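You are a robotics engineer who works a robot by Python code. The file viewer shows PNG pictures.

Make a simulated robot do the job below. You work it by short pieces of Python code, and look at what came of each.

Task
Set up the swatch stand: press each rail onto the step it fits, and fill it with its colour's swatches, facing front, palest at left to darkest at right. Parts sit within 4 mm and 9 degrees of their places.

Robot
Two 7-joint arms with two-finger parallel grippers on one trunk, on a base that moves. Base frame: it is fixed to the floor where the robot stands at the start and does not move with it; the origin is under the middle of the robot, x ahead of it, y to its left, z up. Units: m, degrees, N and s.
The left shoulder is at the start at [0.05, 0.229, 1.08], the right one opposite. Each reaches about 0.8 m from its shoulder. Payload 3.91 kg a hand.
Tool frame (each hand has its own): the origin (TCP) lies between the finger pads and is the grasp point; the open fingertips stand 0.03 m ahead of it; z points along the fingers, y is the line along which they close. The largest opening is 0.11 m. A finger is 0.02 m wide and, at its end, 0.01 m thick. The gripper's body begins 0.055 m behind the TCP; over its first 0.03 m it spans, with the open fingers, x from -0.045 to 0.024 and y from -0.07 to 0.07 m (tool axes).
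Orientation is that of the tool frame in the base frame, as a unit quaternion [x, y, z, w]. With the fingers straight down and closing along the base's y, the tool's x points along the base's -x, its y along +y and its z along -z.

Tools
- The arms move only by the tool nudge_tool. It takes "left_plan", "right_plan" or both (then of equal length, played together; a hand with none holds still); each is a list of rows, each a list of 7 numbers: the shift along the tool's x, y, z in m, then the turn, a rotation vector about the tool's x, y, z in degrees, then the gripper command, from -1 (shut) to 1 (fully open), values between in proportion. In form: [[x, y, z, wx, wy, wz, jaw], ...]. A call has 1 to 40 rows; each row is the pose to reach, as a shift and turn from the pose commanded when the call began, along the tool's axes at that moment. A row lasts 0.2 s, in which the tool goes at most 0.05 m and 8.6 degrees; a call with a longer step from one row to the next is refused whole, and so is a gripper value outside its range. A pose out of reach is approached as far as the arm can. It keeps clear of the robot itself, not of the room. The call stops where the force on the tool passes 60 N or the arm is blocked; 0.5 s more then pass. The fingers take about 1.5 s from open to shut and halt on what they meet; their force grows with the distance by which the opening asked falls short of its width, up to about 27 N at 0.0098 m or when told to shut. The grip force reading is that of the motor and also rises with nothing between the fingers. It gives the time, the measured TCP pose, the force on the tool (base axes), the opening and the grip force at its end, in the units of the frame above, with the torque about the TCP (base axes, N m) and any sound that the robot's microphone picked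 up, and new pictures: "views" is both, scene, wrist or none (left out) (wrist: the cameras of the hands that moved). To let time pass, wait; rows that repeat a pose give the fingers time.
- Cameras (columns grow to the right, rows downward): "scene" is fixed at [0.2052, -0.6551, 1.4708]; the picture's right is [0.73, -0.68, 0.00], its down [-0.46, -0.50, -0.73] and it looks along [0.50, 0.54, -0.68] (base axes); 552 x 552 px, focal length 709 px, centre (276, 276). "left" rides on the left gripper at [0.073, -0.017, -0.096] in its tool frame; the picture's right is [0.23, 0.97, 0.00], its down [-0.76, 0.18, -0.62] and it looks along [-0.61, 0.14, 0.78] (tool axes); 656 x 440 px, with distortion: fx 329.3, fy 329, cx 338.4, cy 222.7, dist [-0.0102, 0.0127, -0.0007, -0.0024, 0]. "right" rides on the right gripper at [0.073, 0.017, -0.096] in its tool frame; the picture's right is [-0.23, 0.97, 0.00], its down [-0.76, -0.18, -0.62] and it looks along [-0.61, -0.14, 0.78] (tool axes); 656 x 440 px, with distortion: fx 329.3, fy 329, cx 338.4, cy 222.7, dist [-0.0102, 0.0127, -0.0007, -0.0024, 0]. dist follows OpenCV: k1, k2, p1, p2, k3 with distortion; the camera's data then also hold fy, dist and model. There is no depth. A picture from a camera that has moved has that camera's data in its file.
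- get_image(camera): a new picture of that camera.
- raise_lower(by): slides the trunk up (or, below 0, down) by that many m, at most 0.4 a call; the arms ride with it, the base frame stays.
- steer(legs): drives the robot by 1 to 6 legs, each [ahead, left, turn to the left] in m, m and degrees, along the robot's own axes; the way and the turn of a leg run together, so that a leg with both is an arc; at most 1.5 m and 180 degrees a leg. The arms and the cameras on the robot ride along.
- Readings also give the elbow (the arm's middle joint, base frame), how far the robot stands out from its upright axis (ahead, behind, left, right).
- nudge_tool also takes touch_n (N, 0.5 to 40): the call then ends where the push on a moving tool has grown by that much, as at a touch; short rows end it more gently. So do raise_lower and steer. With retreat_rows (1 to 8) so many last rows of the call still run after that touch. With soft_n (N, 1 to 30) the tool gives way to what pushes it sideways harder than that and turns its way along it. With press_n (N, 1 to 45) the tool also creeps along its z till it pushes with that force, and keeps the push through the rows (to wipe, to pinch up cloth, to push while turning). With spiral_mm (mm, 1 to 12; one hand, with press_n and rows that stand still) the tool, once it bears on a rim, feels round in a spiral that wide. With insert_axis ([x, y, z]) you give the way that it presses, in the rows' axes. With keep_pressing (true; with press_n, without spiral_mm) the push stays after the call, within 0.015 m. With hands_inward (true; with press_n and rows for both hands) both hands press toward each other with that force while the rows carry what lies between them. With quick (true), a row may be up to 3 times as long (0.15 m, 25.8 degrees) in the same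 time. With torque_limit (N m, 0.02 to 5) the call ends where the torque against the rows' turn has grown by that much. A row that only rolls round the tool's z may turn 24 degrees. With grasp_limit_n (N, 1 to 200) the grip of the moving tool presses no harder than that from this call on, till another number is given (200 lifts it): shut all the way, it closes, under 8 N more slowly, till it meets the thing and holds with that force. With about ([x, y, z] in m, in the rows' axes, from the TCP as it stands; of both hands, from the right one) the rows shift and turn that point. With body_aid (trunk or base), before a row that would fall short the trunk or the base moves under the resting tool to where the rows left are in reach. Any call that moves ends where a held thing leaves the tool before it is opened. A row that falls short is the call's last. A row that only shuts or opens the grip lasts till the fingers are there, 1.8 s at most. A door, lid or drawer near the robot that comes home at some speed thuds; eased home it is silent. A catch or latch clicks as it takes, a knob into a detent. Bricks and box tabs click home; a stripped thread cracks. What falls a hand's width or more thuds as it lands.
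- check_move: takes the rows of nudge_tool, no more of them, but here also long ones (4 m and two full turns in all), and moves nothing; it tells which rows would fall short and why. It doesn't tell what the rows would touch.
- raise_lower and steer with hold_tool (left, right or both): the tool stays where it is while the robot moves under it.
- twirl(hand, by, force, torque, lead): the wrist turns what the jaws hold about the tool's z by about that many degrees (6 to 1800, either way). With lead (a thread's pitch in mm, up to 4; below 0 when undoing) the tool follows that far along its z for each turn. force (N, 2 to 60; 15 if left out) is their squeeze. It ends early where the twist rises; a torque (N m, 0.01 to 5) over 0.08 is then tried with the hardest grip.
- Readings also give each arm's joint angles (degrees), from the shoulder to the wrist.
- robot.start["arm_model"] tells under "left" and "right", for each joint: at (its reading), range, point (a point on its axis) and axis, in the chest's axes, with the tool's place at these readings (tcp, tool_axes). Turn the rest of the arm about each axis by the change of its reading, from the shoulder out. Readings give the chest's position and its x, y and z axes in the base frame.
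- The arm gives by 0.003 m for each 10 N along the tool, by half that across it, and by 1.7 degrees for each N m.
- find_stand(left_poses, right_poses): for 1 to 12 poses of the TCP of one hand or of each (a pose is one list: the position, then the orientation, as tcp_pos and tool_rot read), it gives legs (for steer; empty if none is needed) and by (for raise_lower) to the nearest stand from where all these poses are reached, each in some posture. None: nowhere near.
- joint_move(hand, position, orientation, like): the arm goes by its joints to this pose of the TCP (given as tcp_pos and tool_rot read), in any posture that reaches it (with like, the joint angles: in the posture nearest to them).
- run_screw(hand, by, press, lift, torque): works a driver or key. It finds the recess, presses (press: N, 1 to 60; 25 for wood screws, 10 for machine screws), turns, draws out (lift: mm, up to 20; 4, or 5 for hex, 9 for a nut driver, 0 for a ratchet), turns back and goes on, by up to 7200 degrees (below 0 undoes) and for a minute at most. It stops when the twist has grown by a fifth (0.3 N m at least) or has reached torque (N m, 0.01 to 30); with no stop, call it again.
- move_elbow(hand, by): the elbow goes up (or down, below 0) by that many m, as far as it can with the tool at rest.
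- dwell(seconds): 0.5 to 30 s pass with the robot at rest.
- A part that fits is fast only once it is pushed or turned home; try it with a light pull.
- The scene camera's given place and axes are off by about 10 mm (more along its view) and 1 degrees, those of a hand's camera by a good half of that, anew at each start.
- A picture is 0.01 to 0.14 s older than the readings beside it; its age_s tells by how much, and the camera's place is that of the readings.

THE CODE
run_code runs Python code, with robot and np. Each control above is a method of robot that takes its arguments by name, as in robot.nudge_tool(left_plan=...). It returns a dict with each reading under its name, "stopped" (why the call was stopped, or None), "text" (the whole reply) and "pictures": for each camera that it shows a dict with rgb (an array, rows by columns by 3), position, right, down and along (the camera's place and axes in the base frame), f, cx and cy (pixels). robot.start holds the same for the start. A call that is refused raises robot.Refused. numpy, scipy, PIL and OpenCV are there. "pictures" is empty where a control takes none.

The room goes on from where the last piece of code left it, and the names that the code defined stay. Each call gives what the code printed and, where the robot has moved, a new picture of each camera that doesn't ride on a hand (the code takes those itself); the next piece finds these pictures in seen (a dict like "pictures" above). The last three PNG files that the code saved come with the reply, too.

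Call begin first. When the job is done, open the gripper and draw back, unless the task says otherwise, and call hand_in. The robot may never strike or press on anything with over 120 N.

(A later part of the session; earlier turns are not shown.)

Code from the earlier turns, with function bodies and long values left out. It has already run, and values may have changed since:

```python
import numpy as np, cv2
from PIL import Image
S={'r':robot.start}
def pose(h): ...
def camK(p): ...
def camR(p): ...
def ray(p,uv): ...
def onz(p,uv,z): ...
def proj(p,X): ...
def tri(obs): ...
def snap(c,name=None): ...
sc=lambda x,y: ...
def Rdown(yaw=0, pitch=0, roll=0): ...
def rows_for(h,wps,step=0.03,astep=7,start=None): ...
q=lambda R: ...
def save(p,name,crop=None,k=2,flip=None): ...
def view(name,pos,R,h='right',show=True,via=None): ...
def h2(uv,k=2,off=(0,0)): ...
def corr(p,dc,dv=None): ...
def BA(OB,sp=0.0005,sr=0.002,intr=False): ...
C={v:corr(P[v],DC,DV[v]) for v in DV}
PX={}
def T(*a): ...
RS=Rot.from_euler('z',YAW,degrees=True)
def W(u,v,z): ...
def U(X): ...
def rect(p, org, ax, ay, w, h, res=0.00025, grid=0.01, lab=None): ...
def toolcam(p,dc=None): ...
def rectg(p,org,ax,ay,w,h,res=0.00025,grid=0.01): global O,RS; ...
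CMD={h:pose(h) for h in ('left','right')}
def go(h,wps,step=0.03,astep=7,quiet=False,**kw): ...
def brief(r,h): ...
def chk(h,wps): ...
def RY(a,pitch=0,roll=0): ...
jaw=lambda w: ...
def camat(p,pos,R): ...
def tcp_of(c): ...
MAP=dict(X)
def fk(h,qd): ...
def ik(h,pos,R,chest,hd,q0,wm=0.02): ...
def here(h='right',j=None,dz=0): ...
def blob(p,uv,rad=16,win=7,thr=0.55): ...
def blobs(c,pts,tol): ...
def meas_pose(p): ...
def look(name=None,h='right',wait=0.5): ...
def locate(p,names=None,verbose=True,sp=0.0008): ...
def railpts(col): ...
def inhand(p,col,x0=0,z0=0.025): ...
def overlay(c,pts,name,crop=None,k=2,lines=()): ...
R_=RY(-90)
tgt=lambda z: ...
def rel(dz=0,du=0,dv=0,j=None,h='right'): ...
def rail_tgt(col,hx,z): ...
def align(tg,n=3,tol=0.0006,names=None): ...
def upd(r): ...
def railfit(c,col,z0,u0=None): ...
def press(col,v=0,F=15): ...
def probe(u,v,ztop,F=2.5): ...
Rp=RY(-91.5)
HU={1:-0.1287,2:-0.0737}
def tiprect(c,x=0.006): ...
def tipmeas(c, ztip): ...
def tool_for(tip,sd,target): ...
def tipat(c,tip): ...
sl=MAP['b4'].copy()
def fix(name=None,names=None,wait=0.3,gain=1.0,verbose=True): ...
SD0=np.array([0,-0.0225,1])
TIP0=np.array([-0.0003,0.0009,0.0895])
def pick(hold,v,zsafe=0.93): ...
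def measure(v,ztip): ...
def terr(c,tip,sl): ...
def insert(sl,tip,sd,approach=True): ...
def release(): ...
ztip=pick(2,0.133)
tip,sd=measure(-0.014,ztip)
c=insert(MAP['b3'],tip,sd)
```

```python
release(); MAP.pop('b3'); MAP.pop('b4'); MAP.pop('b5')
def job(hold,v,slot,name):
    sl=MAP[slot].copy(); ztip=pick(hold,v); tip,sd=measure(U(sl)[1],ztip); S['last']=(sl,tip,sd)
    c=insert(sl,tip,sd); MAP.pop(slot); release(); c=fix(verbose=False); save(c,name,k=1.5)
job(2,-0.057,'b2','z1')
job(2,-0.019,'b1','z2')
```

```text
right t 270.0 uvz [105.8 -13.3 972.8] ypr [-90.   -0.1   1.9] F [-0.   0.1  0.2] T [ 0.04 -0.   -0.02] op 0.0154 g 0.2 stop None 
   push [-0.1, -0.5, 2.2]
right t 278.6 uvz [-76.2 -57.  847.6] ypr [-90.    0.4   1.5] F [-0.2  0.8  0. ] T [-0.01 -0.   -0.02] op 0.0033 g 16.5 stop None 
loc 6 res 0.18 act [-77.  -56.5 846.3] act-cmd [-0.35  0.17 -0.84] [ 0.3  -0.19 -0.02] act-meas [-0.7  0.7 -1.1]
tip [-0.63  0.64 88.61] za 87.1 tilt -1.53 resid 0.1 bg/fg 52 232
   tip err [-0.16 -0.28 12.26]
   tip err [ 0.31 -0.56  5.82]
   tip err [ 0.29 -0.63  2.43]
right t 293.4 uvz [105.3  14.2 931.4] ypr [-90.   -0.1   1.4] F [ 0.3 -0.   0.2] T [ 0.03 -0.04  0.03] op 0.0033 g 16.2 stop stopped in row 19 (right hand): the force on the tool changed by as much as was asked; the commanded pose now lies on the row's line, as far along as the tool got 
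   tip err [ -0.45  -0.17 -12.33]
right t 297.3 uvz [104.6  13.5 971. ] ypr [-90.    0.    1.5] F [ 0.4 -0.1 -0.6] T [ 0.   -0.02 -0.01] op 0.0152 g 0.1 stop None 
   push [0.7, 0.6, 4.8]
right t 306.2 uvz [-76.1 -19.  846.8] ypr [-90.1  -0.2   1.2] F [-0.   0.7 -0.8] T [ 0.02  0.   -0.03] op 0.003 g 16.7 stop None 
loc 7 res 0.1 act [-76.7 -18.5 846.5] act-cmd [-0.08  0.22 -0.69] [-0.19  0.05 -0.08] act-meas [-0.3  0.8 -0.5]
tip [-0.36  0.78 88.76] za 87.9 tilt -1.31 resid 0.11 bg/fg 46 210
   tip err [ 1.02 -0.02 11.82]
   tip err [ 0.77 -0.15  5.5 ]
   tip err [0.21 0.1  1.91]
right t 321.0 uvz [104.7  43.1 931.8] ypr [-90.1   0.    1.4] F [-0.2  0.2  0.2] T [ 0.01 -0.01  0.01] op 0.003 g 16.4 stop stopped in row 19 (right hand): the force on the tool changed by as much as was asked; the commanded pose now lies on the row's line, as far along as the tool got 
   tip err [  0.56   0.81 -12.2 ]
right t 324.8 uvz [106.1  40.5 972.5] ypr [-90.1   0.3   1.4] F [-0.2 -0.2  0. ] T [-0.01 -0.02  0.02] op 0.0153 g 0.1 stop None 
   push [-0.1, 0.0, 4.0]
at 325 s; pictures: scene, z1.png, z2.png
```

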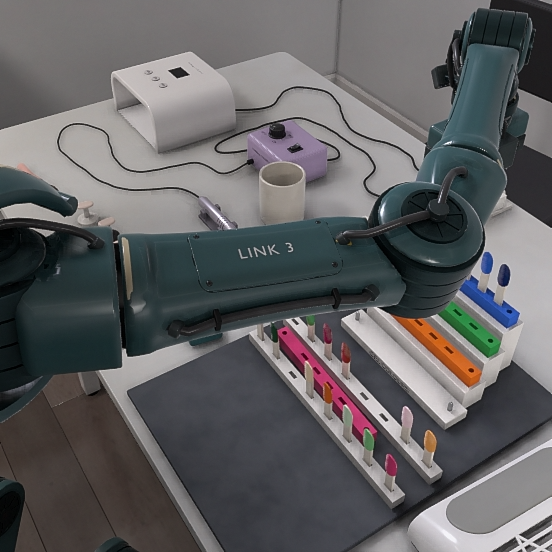

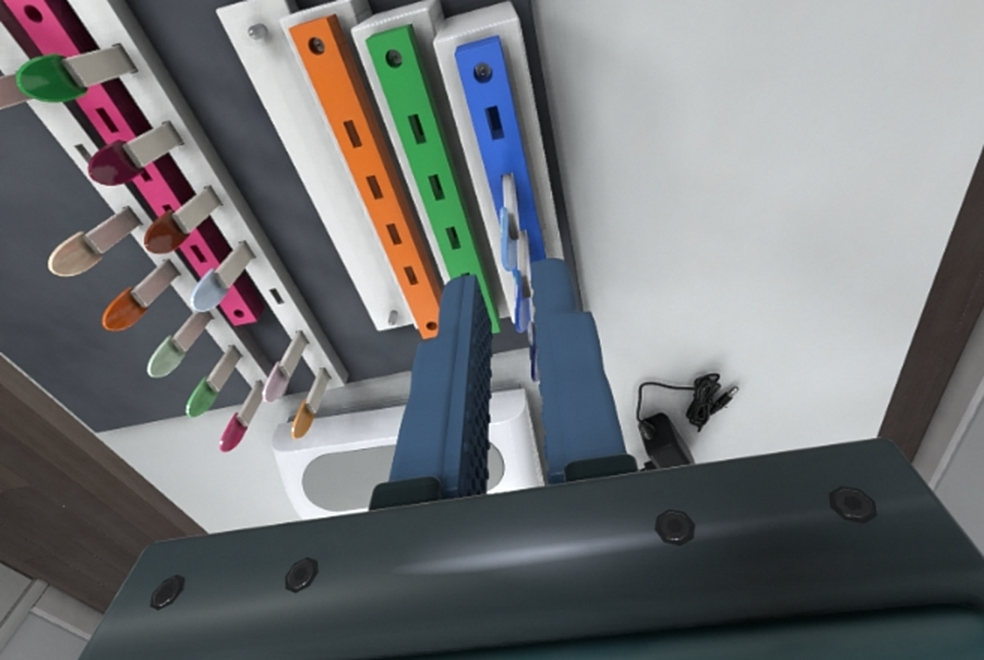

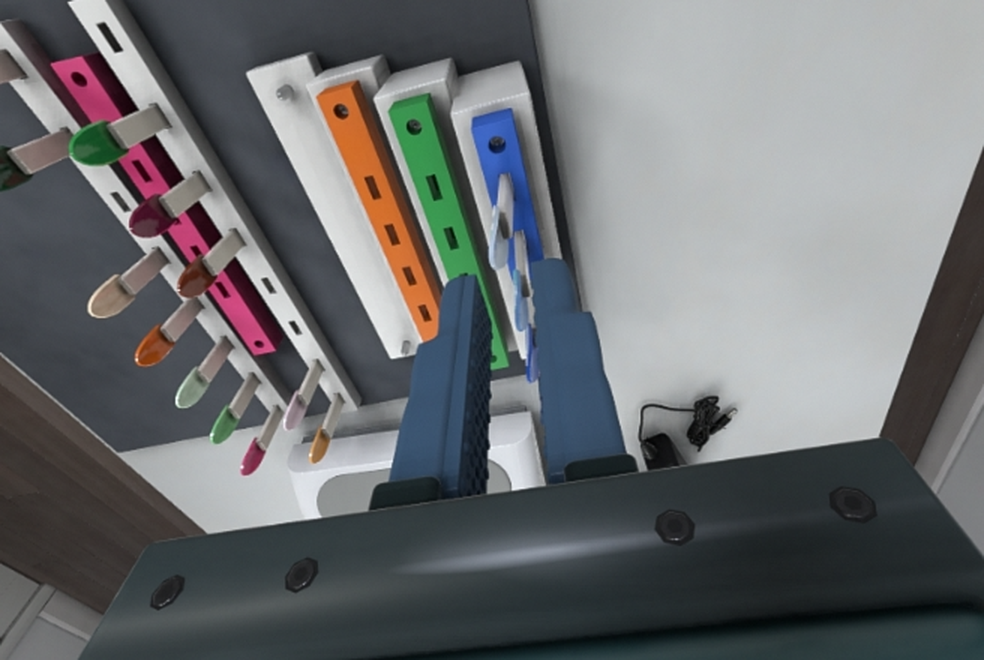

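```python
MAP.pop('b0',None)
ztip=pick(2,0.057); tip,sd=measure(-0.03,ztip); c=fix()
a=rect(c,(-0.055,0.0,0.772),(0,-1,0),(-1,0,0),0.08,0.04,res=0.0001,grid=0.005)
for v in (-0.019,-0.057):
    cv2.rectangle(a,(int((-v-0.0065)/1e-4),int((-0.055-HU[2]-0.0025)/1e-4)),(int((-v+0.0065)/1e-4),int((-0.055-HU[2]+0.0025)/1e-4)),(255,0,0),1)
Image.fromarray(a).save('z1.png')
```

```text
right t 333.8 uvz [-75.8  56.8 847.9] ypr [-90.   -0.2   1.5] F [-0.  -0.3 -0.3] T [ 0.02  0.02 -0.02] op 0.0031 g 16.4 stop None 
loc 9 res 0.18 act [-76.4  57.3 846.8] act-cmd [ 0.19 -0.02 -0.36] [-0.24 -0.1   0.03] act-meas [-0.8 -0.1 -0.8]
tip [-0.17  0.63 89.1 ] za 88.7 tilt -1.46 resid 0.12 bg/fg 48 225
loc 10 res 0.08 act [-34.5 -30.3 948.6] act-cmd [-0.15  0.03 -0.39] [ 0.   -0.08 -0.01] act-meas [ 0.1 -0.4 -0.9]
at 340 s; pictures: scene, z1.png
```

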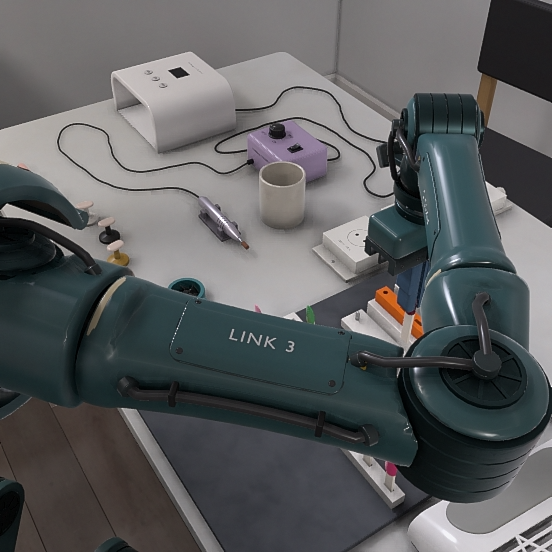

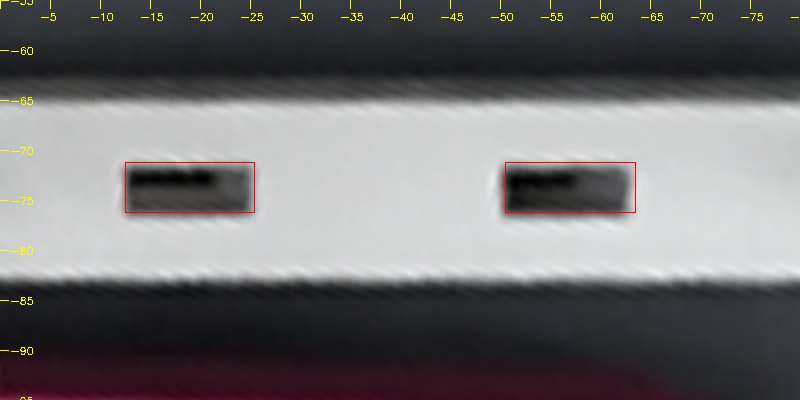

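```python
HU[2]=-0.0739
c=insert(W(-0.074,-0.0565,0.772),tip,sd); release()
go('right',[rel(0.02),(W(-0.1016,0.050,0.91),Rp,jaw(0.025)),(W(-0.1016,0.050,0.875),Rp,jaw(0.025))]); c=fix(gain=0.7)
go('right',[(W(-0.1016,0.050,0.812),Rp)],step=0.003,touch_n=3); c=fix(gain=0.7); save(c,'z1')
```

```text
tip err [-0.57 -0.03 12.97]
   tip err [ 0.42 -0.18  6.58]
   tip err [ 0.4  -0.15  3.43]
right t 346.7 uvz [-75.4 -56.7 860.9] ypr [-90.   -0.2   1.6] F [0.1 0.3 0.1] T [-0.04  0.02 -0.03] op 0.0031 g 17.0 stop stopped in row 8 (right hand): the force on the tool changed by as much as was asked; the commanded pose now lies on the row's line, as far along as the tool got 
   tip err [ 0.78  0.39 -1.01]
   tip err [-0.49 -0.63  2.78]
right t 353.0 uvz [-76.4 -57.6 848.2] ypr [-90.    0.    1.2] F [ 0.1 -0.7  0.5] T [-0.02  0.02  0.  ] op 0.0031 g 16.2 stop stopped in row 21 (right hand): the force on the tool changed by as much as was asked; the commanded pose now lies on the row's line, as far along as the tool got 
   tip err [  0.27  -0.06 -14.25]
right t 357.0 uvz [-76.3 -58.9 887.5] ypr [-90.    0.1   1.3] F [-0.1  0.6  0.3] T [-0.03 -0.01  0.  ] op 0.0154 g 0.0 stop None 
   push [0.1, -0.5, 3.2]
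right t 359.0 uvz [-103.    51.3  877.7] ypr [-91.3   0.2   0.1] F [ 0.2 -0.6  0.5] T [ 0.02 -0.02 -0.05] op 0.0253 g 0.0 stop None 
loc 10 res 0.18 act [-102.9   50.1  876.5] act-cmd [-1.27  0.14  1.54] [ 0.14 -0.18  0.12] act-meas [ 0.1 -0.8 -0.9]
right t 364.3 uvz [-100.6   47.7  812.4] ypr [-91.3   0.2   0.3] F [-0.2  0.5  0.1] T [-0.03 -0.05  0.02] op 0.0253 g 0.0 stop None 
loc 4 res 0.1 act [-101.    49.3  812.1] act-cmd [ 0.6  -0.72  0.05] [ 0.21 -0.21  0.1 ] act-meas [-0.2  0.8 -0.5]
at 365 s; pictures: scene, z1.png
```

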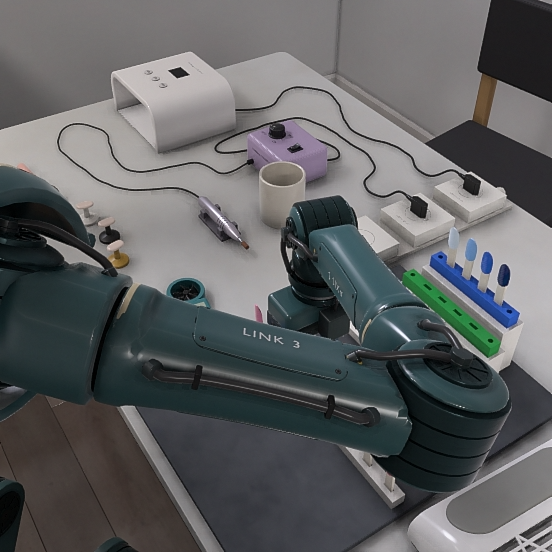

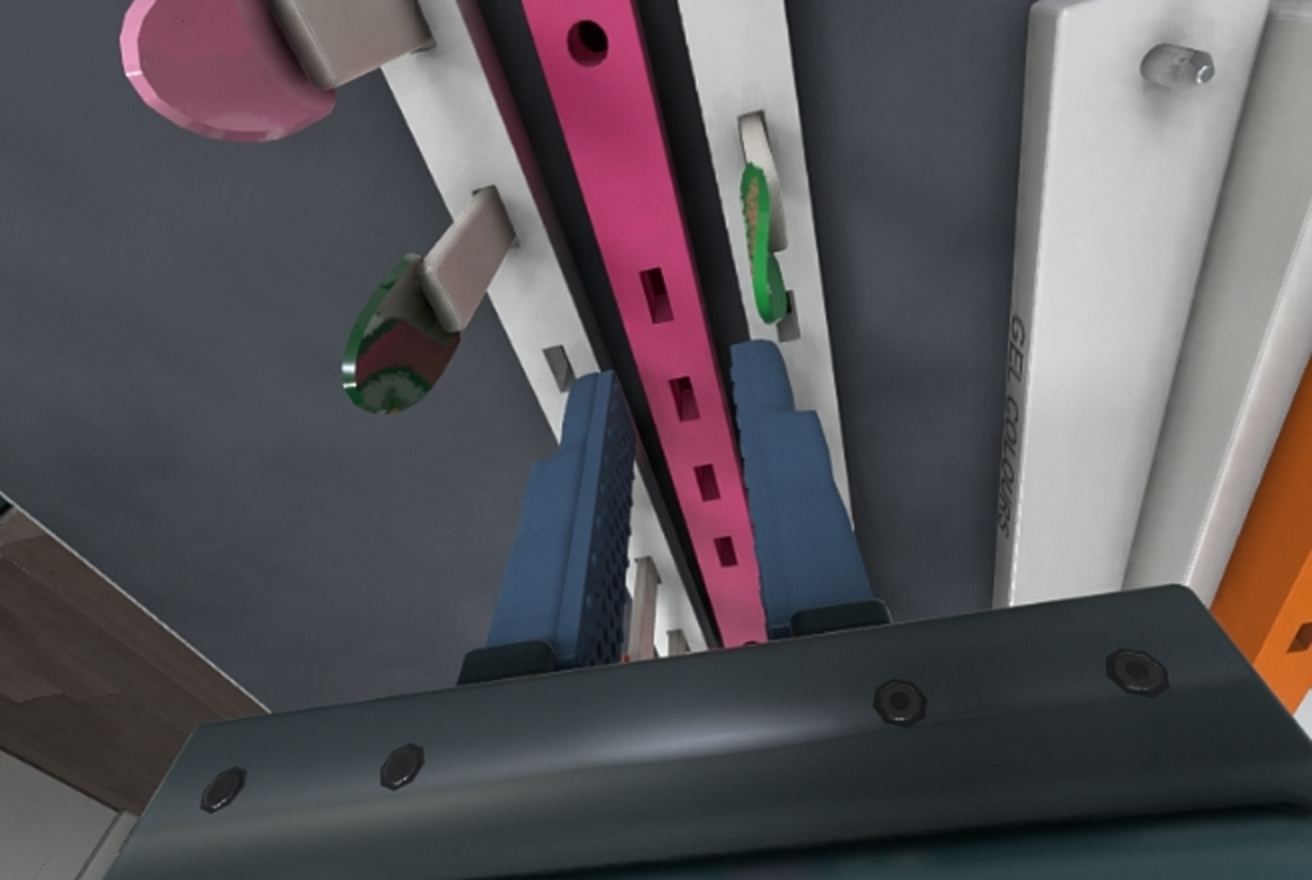

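```python
go('right',[(W(-0.1016,0.045,0.810),Rp),(W(-0.1016,0.045,0.8023),Rp)],step=0.001,touch_n=3); c=fix()
if c['act'][0][2]>0.8028:
    go('right',[rel(0.8022-c['act'][0][2])]*2,step=0.001,touch_n=2); c=fix()
go('right',[here(j=-1)]*2,grasp_limit_n=200)
for i in range(6): MAP.pop('p%d'%i)
go('right',[rel(0.012)],step=0.002); c=fix(gain=0.5); hx=inhand(c,'p',x0=-0.0154,z0=0.0265); save(c,'z1')
```

```text
right t 368.1 uvz [-100.9   43.8  803.6] ypr [-91.4  -0.3   0. ] F [0.2 0.1 0.5] T [ 0.02 -0.05  0.01] op 0.0253 g 0.0 stop stopped in row 13 (right hand): the force on the tool changed by as much as was asked; the commanded pose now lies on the row's line, as far along as the tool got 
loc 4 res 0.08 act [-101.5   44.3  802.2] act-cmd [-0.55  0.45 -1.35] [0.01 0.   0.03] act-meas [-0.6  0.1 -1.2]
right t 369.6 uvz [-100.8   43.9  803.6] ypr [-91.4  -0.3   0. ] F [1.4 0.2 0.6] T [-0.01 -0.02  0.01] op 0.0175 g 27.1 stop None 
right t 371.3 uvz [-102.2   44.5  816.1] ypr [-91.4  -0.3   0. ] F [ 0.9 -0.  -1. ] T [ 0.04 -0.01  0.04] op 0.0175 g 27.5 stop None 
loc 0 res None act [-102.1   44.6  815.2] act-cmd [-0.62  0.35  0.93] [ 0.03  0.03 -0.01] act-meas [0. 0. 0.]
inhand [1, 2, 3] [-14.72  -0.29  26.53] [0.56 0.15] res 0.18
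at 372 s; pictures: scene, z1.png
```

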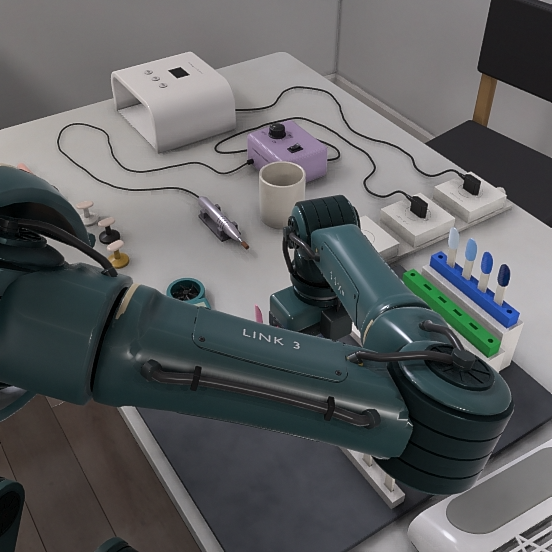

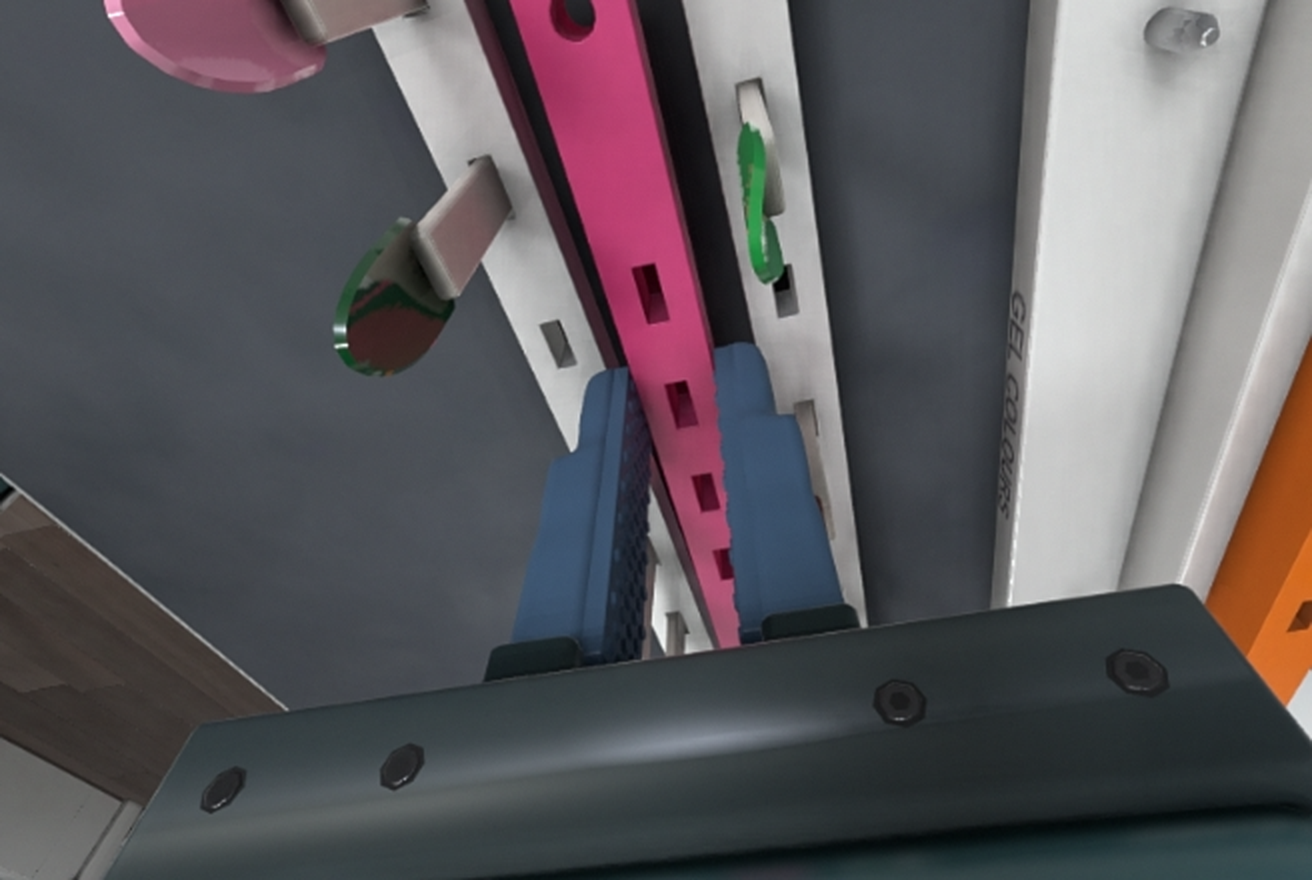

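```python
go('right',[(W(-0.1018,0.045,0.905),Rp)],step=0.005); c=fix(gain=0.5); hx=inhand(c,'p',x0=-0.0147,z0=0.0265)
go('right',[rail_tgt('p',hx,0.905),rail_tgt('p',hx,0.875)],step=0.01); c=fix(gain=0.7); hx=inhand(c,'p',x0=-0.0147,z0=0.0265)
go('right',[rail_tgt('p',hx,0.845)],step=0.004,touch_n=4); c=fix(gain=0.6)
go('right',[rail_tgt('p',hx,0.836)]*2,step=0.004); c=fix(gain=0.5); hx=inhand(c,'p',x0=-0.0147,z0=0.0265); overlay(c,list(PX.values()),'z1')
```

```text
right t 376.0 uvz [-100.3   44.4  906. ] ypr [-91.4  -0.2   0. ] F [-0.3  0.  -0.5] T [-0.01 -0.04 -0.02] op 0.0175 g 27.3 stop None 
loc 7 res 0.06 act [-101.3   45.7  904. ] act-cmd [ 0.51  0.71 -1.  ] [-0.22  0.01  0.1 ] act-meas [-1.2  0.5 -1.3]
inhand [1, 2, 3] [-14.77  -0.33  26.71] [0.46 0.16] res 0.11
right t 379.9 uvz [  0.8  14.2 875.1] ypr [-90.4   0.4  -0.1] F [-0.8  0.3 -0.6] T [ 0.04 -0.   -0.01] op 0.0175 g 26.6 stop None 
loc 10 res 0.08 act [ -0.5  14.3 873.6] act-cmd [-0.81 -0.47 -1.4 ] [ 0.18  0.09 -0.38] act-meas [-1.1 -0.  -1.1]
inhand [1, 2, 3] [-14.77  -0.33  26.66] [0.41 0.15] res 0.1
right t 382.4 uvz [  2.   11.6 847.1] ypr [-90.    0.2  -0.1] F [ 0.3 -0.4 -1.3] T [-0.02  0.01  0.01] op 0.0175 g 26.7 stop None 
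loc 0 res None act [  1.6  13.2 847.2] act-cmd [ 1.27 -1.6   2.23] [0.2  0.07 0.08] act-meas [0. 0. 0.]
right t 383.8 uvz [  1.2  15.3 836.9] ypr [-90.    0.2  -0.1] F [-0.2  0.7 -0.7] T [ 0.02 -0.01  0.02] op 0.0175 g 27.4 stop None 
loc 9 res 0.23 act [  0.2  15.9 835.9] act-cmd [-0.12  1.1  -0.13] [0.23 0.04 0.13] act-meas [-0.9  0.5 -0.8]
inhand [1, 2, 3] [-14.76  -0.32  26.59] [0.47 0.17] res 0.12
at 384 s; pictures: scene, z1.png
```

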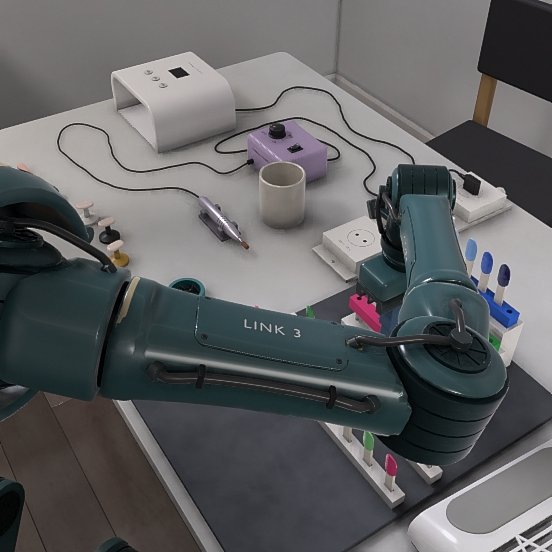

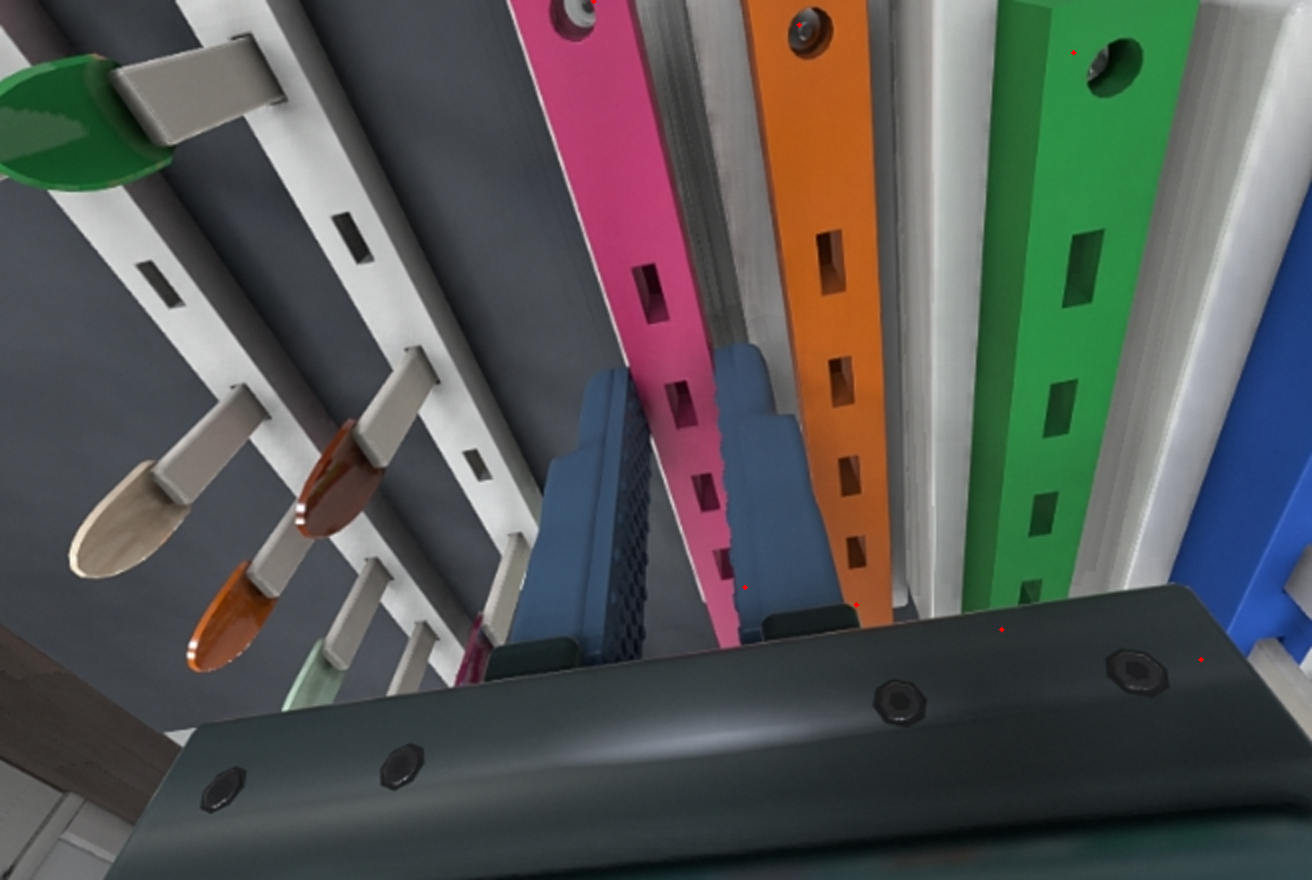

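```python
r=go('right',[rail_tgt('p',hx,0.817)],step=0.001,touch_n=3)
c=fix(); brief(S['r'],'right'); inhand(c,'p',x0=-0.0147,z0=0.0265); save(c,'z1')
```

```text
right t 387.7 uvz [  0.4  15.2 825.7] ypr [-90.    0.3  -0. ] F [-0.1  1.1  0.4] T [ 0.   -0.06  0.02] op 0.0175 g 26.8 stop stopped in row 14 (right hand): the force on the tool changed by as much as was asked; the commanded pose now lies on the row's line, as far along as the tool got 
loc 7 res 0.08 act [ -0.5  15.2 823.6] act-cmd [-0.98  0.04 -2.12] [-0.09  0.02  0.08] act-meas [-0.4  0.2 -1.8]
right t 388.2 uvz [  0.5  15.1 825.7] ypr [-90.    0.3  -0. ] F [0.8 0.3 0.2] T [-0.   -0.03  0.03] op 0.0175 g 26.7 stop None 
inhand [1, 2, 3] [-14.76  -0.31  26.57] [0.45 0.17] res 0.12
at 388 s; pictures: scene, z1.png
```

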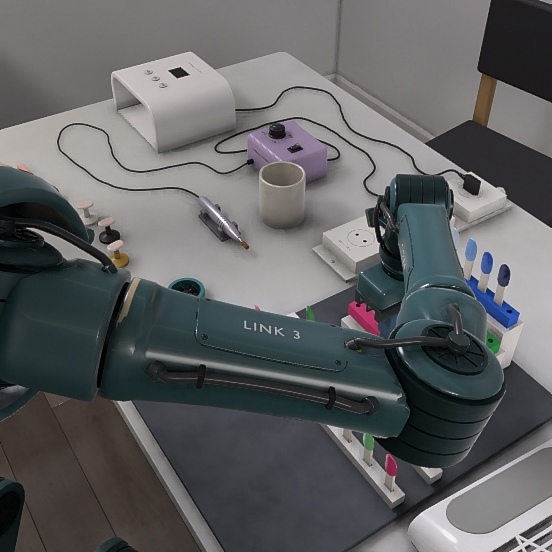

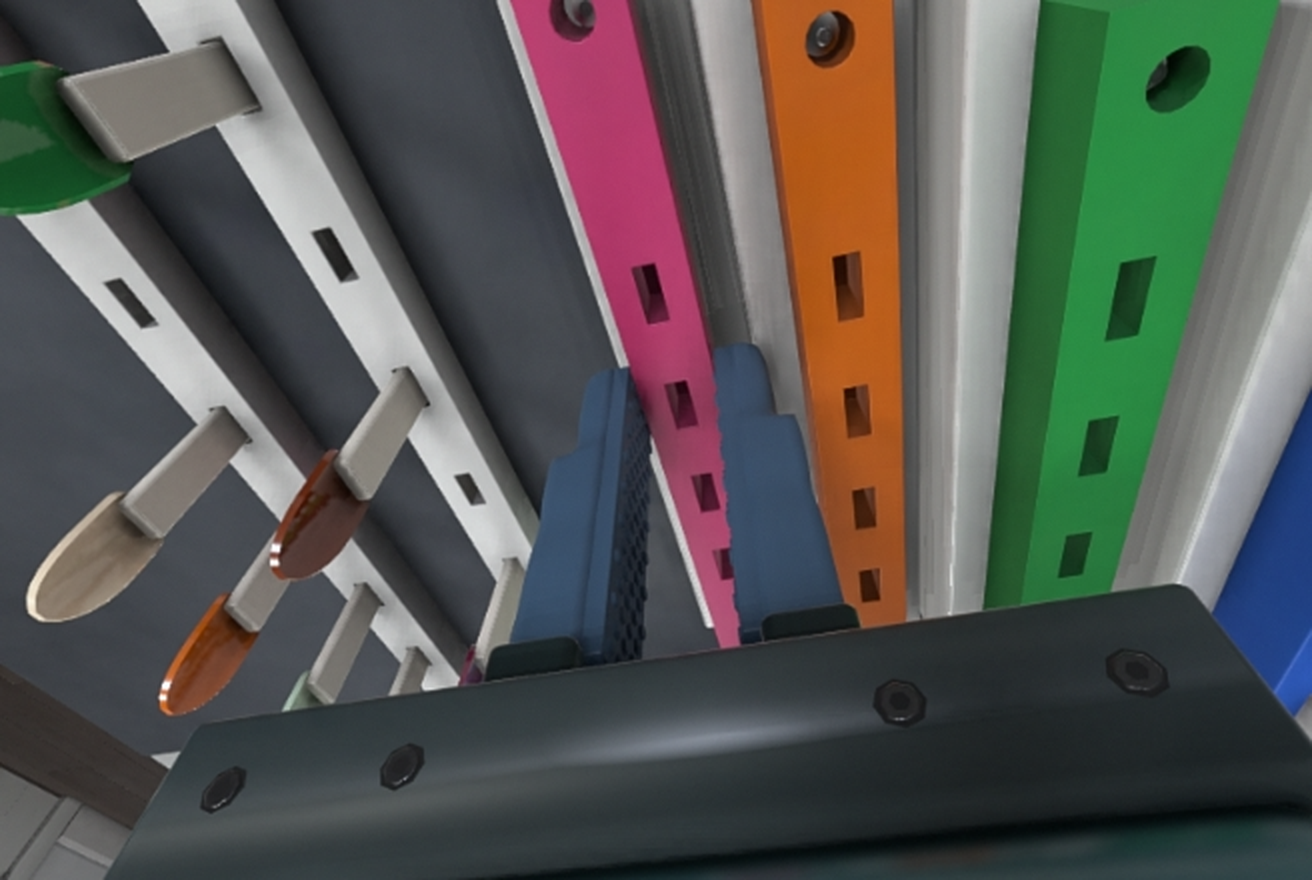

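```python
go('right',[rel(0.0005)]+[rel(0.0005,j=jaw(0.024))]*3)
go('right',[rel(0.015)],step=0.005)
c=fix(); x=railfit(c,'p',0.789); assert x is not None and abs(x[2]-0.789)<0.002
press('p',F=12)
go('right',[rel(0.06),(W(0.0,0.02,0.92),R_,jaw(0.06))]); c=fix(); x=railfit(c,'p',0.789); railfit(c,'o',0.811); railfit(c,'g',0.833); save(c,'z1')
```

```text
right t 389.3 uvz [  1.   14.6 825. ] ypr [-90.1   0.2  -0.1] F [-1.5 -0.3 -1. ] T [-0.02  0.01  0.01] op 0.0234 g 0.1 stop None 
right t 390.5 uvz [  1.2  14.3 840.3] ypr [-89.9   0.2  -0. ] F [-0.9 -0.7  0.3] T [ 0.   -0.01  0.  ] op 0.0234 g 0.0 stop None 
loc 7 res 0.08 act [  0.1  14.7 838.9] act-cmd [ 0.65 -0.54 -0.14] [-0.07 -0.07  0.01] act-meas [-0.9  0.3 -2. ]
rail p [1, 2, 3, 4] [ -0.43   0.25 788.85] [0.02 0.06] res 0.1
HEARD snap
right t 396.3 uvz [  0.3  -1.1 821.3] ypr [-90.   -0.2   0. ] F [ 0.6 -0.8  2.3] T [ 0.01 -0.02  0.05] op 0.0002 g 20.7 stop stopped in row 20 (right hand): the force on the tool changed by as much as was asked; the commanded pose now lies on the row's line, as far along as the tool got {'heard': 'snap'}
right t 396.8 uvz [ -0.1  -0.8 821.3] ypr [-90.   -0.2   0.1] F [ 1.5 -1.3  2.4] T [-0.02 -0.04 -0.01] op 0.0002 g 21.3 stop None 
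right t 397.9 uvz [  0.   -0.2 835.2] ypr [-90.   -0.1  -0.1] F [-0.1  0.5 -0.1] T [-0.01 -0.02  0.  ] op 0.0002 g 21.0 stop None 
right t 399.4 uvz [  0.4  20.5 919. ] ypr [-90.1  -0.1   0.2] F [0.3 0.8 0. ] T [-0.01 -0.02  0.04] op 0.0566 g 0.2 stop None 
loc 7 res 0.12 act [ -0.8  20.7 917.9] act-cmd [-0.79  0.71 -2.11] [-0.04 -0.14 -0.02] act-meas [-1.  -0.  -0.7]
rail p [1, 2, 3, 4, 5] [ -0.41  -0.01 788.55] [ 0.03 -0.17] res 0.08
rail o [1, 2, 5] [ 35.64   0.09 810.93] [ 0.1  -0.19] res 0.07
rail g [0, 1, 2, 3] [ 71.85  -0.27 832.53] [ 0.21 -0.22] res 0.12
at 400 s; pictures: scene, z1.png
```

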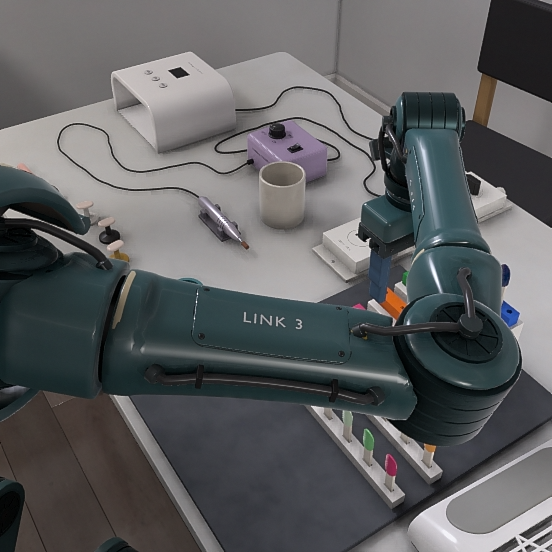

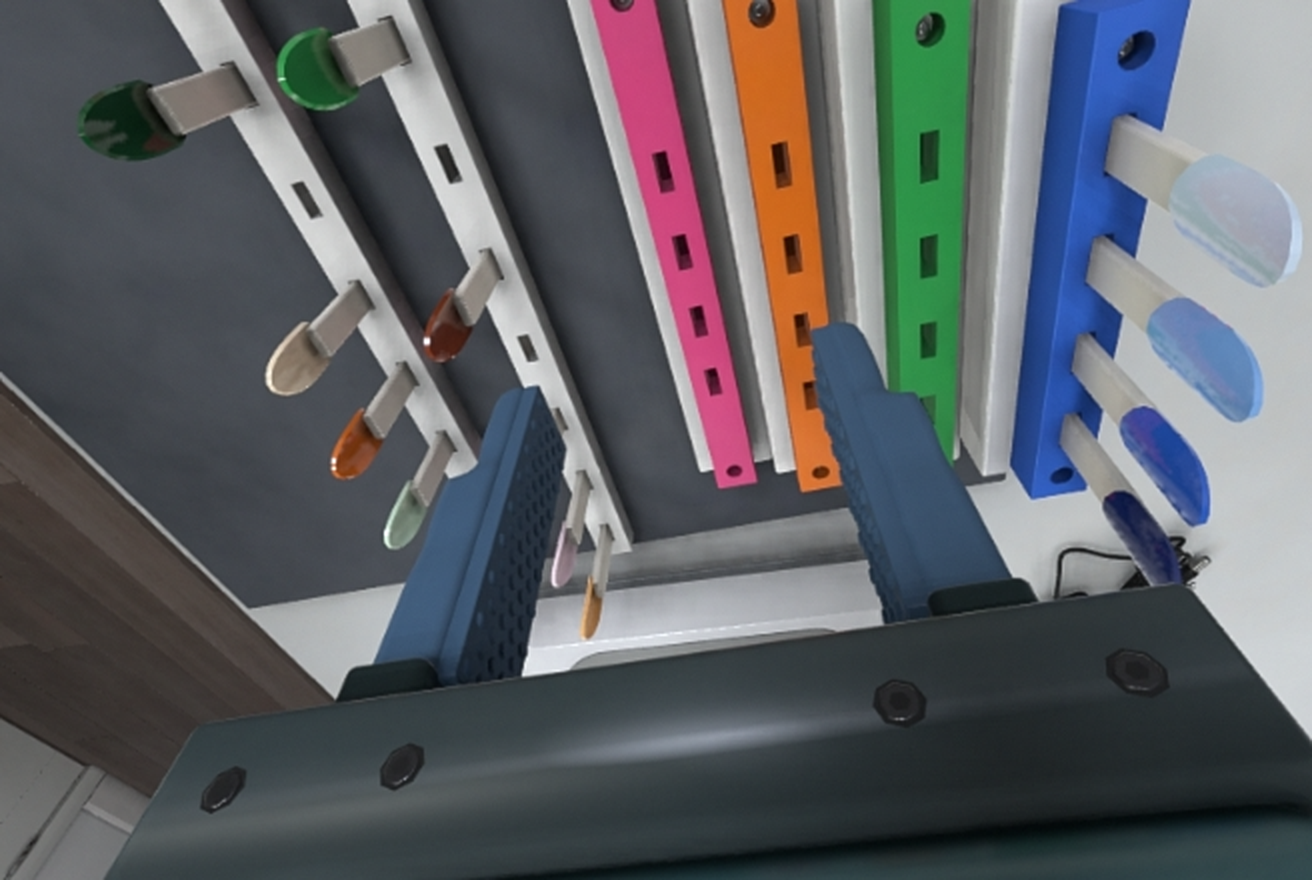

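```python
for i,l in enumerate(railpts('p')): MAP['p%d'%i]=W(-0.0003,l[0],0.7888)
HM={}
def addh(h,v): HM['h%d_%d'%(h,round(v*1000))]=W(HU[h],v*0.996+0.0002,0.772)
for h,v in ((1,0.057),(2,0.057),(2,-0.019),(2,0.133)): addh(h,v)
def job(hold,v,slot,name):
    sl=MAP[slot].copy(); MAP.update(HM)
    try: ztip=pick(hold,v)
    finally:
        for k in HM: MAP.pop(k,None)
    addh(hold,v); tip,sd=measure(U(sl)[1],ztip); S['last']=(sl,tip,sd)
    c=insert(sl,tip,sd); MAP.pop(slot); MAP.pop(slot[0]+'5',None); release(); c=fix(verbose=False); save(c,name,k=1.5)
go('right',[here(j=jaw(0.018))]*2,grasp_limit_n=15)
job(1,0.095,'g4','z1')
job(2,0.095,'g3','z2')
```

```text
right t 402.5 uvz [  0.4  20.4 918.7] ypr [-90.1  -0.1   0.2] F [ 1.2 -0.3 -0.1] T [ 0.02  0.   -0.01] op 0.0188 g 0.1 stop None 
right t 410.5 uvz [-132.5   96.3  848.7] ypr [-90.1   0.3   1.4] F [-0.1  0.5  0.3] T [-0.01 -0.03  0.  ] op 0.003 g 16.4 stop None 
loc 8 res 0.32 act [-132.1   95.   846.7] act-cmd [-0.45 -0.26 -0.49] [ 0.29 -0.12 -0.09] act-meas [ 0.6 -1.  -1.8]
tip [-1.04  0.79 88.97] za 86.5 tilt -1.28 resid 0.1 bg/fg 51 230
   tip err [-1.67  0.34 12.44]
   tip err [-0.18 -0.28  6.08]
   tip err [-0.26 -0.42  2.63]
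right t 425.6 uvz [ 70.5 -41.8 910.2] ypr [-90.1  -0.4   1.3] F [-0.8  0.9  0.6] T [ 0.06 -0.02  0.02] op 0.003 g 16.5 stop stopped in row 19 (right hand): the force on the tool changed by as much as was asked; the commanded pose now lies on the row's line, as far along as the tool got 
   tip err [  0.44  -0.73 -12.25]
right t 429.3 uvz [ 70.7 -42.6 950.2] ypr [-90.    0.    1.2] F [-0.3 -0.1  0.3] T [-0.01  0.01  0.03] op 0.0153 g 0.1 stop None 
   push [-0.2, 0.2, 3.9]
right t 438.3 uvz [-76.   95.3 848.9] ypr [-90.   -0.3   1.6] F [ 0.1 -0.9 -0.2] T [ 0.02 -0.03  0.02] op 0.003 g 16.6 stop None 
loc 12 res 0.23 act [-76.8  94.7 846.4] act-cmd [ 0.03 -0.61 -0.76] [-0.27 -0.21  0.08] act-meas [-0.6  0.1 -1.2]
tip [ 0.04  0.76 88.69] za 88.8 tilt -1.43 resid 0.1 bg/fg 45 212
   tip err [ 0.21  0.14 11.94]
   tip err [ 0.24 -0.21  7.17]
   tip err [ 0.05 -0.28  2.74]
right t 453.4 uvz [ 70.8 -15.5 910.2] ypr [-90.    0.3   1.4] F [-0.6 -0.2  0.9] T [ 0.01 -0.01  0.  ] op 0.003 g 16.8 stop stopped in row 19 (right hand): the force on the tool changed by as much as was asked; the commanded pose now lies on the row's line, as far along as the tool got 
   tip err [  0.27   0.4  -12.77]
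right t 457.4 uvz [ 69.8 -13.7 950.9] ypr [-90.1  -0.1   1.1] F [ 0.5 -0.6 -0.1] T [-0.01 -0.02 -0.02] op 0.0154 g 0.0 stop None 
   push [-0.3, 0.2, 3.7]
at 458 s; pictures: scene, z1.png, z2.png
```

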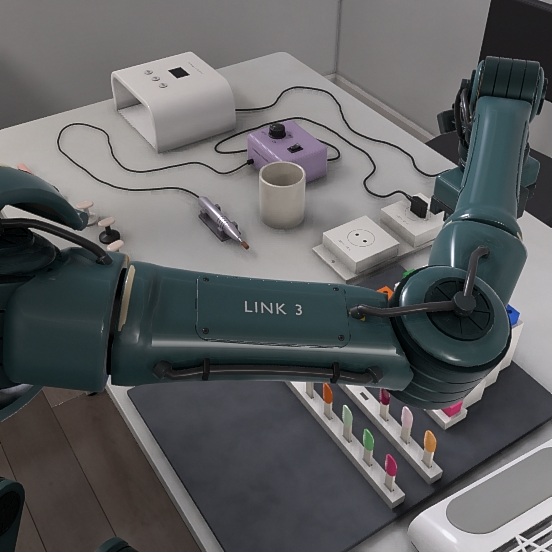

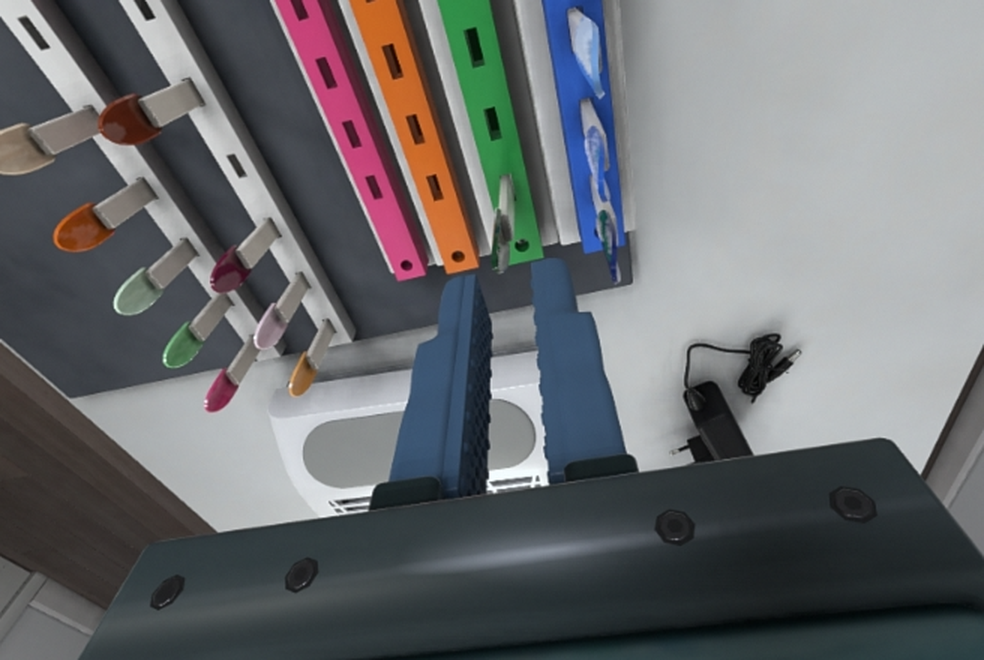

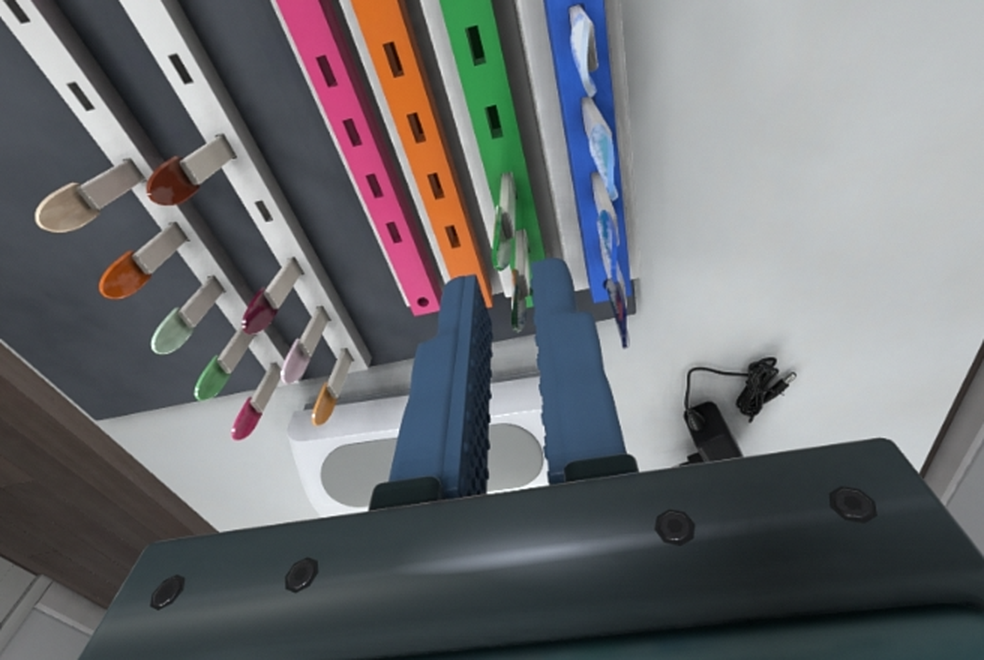

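```python
job(1,-0.0945,'g2','z1')
job(1,-0.0565,'g1','z2')
Xc,e=tri([(C['c2'],h2((175,279))),(C['c3'],h2((232,463))),(C['c4'],h2((238,535)))]); print(U(Xc),e)
```

```text
right t 466.5 uvz [-131.5  -95.2  846.9] ypr [-90.1   0.4   1.1] F [ 0.6 -0.8 -0.8] T [-0.06  0.03 -0.02] op 0.003 g 16.8 stop None 
loc 1 res 0.03 act [-131.5  -93.6  847.2] act-cmd [0.12 0.58 0.03] [ 0.34  0.15 -0.13] act-meas [-0.1  0.8 -0.3]
tip [-1.72  0.55 89.49] za 85.4 tilt -1.44 resid 0.1 bg/fg 55 225
   tip err [-0.33  0.46 12.64]
   tip err [ 0.52 -0.23  5.91]
   tip err [ 0.72 -0.5   3.27]
right t 481.8 uvz [ 70.   15.5 909.1] ypr [-89.7  -0.    1.5] F [ 0.7 -0.3  1. ] T [0.01 0.02 0.02] op 0.003 g 16.6 stop stopped in row 18 (right hand): the force on the tool changed by as much as was asked; the commanded pose now lies on the row's line, as far along as the tool got 
   tip err [  0.16   0.17 -13.15]
right t 485.7 uvz [ 68.4  15.4 950.9] ypr [-89.6   0.2   1.2] F [ 0.3  0.4 -0.6] T [ 0.01  0.01 -0.02] op 0.0154 g 0.0 stop None 
   push [1.0, -0.9, 2.2]
right t 494.6 uvz [-132.1  -56.2  848.7] ypr [-89.7  -0.2   1.5] F [-0.   1.2  0.1] T [-0.01 -0.   -0.05] op 0.0032 g 16.5 stop None 
loc 3 res 0.18 act [-131.5  -55.6  846.4] act-cmd [ 0.07  0.58 -0.79] [-0.14 -0.17  0.19] act-meas [ 0.4 -0.2 -2.5]
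tip [-1.21  0.75 88.67] za 85.8 tilt -1.4 resid 0.11 bg/fg 53 238
   tip err [-0.18 -0.08 11.05]
   tip err [-0.13  0.04  5.76]
   tip err [ 0.49 -0.4   3.17]
right t 509.6 uvz [ 69.5  42.7 911.4] ypr [-90.1  -0.1   1.3] F [1.2 0.2 0.6] T [ 0.02 -0.01 -0.01] op 0.0032 g 16.4 stop stopped in row 19 (right hand): the force on the tool changed by as much as was asked; the commanded pose now lies on the row's line, as far along as the tool got 
   tip err [  0.1    0.45 -11.61]
right t 513.6 uvz [ 69.5  43.3 950.2] ypr [-89.8   0.    1.4] F [ 0.5 -1.   0.1] T [ 0.01 -0.02  0.03] op 0.0154 g 0.0 stop None 
   push [-0.3, 0.1, 3.1]
[-0.1209 -0.2072  0.8136] [array([10.1, -0.5]), array([-10.5,   2.7]), array([1.3, 1.4])]
at 514 s; pictures: scene, z1.png, z2.png
```

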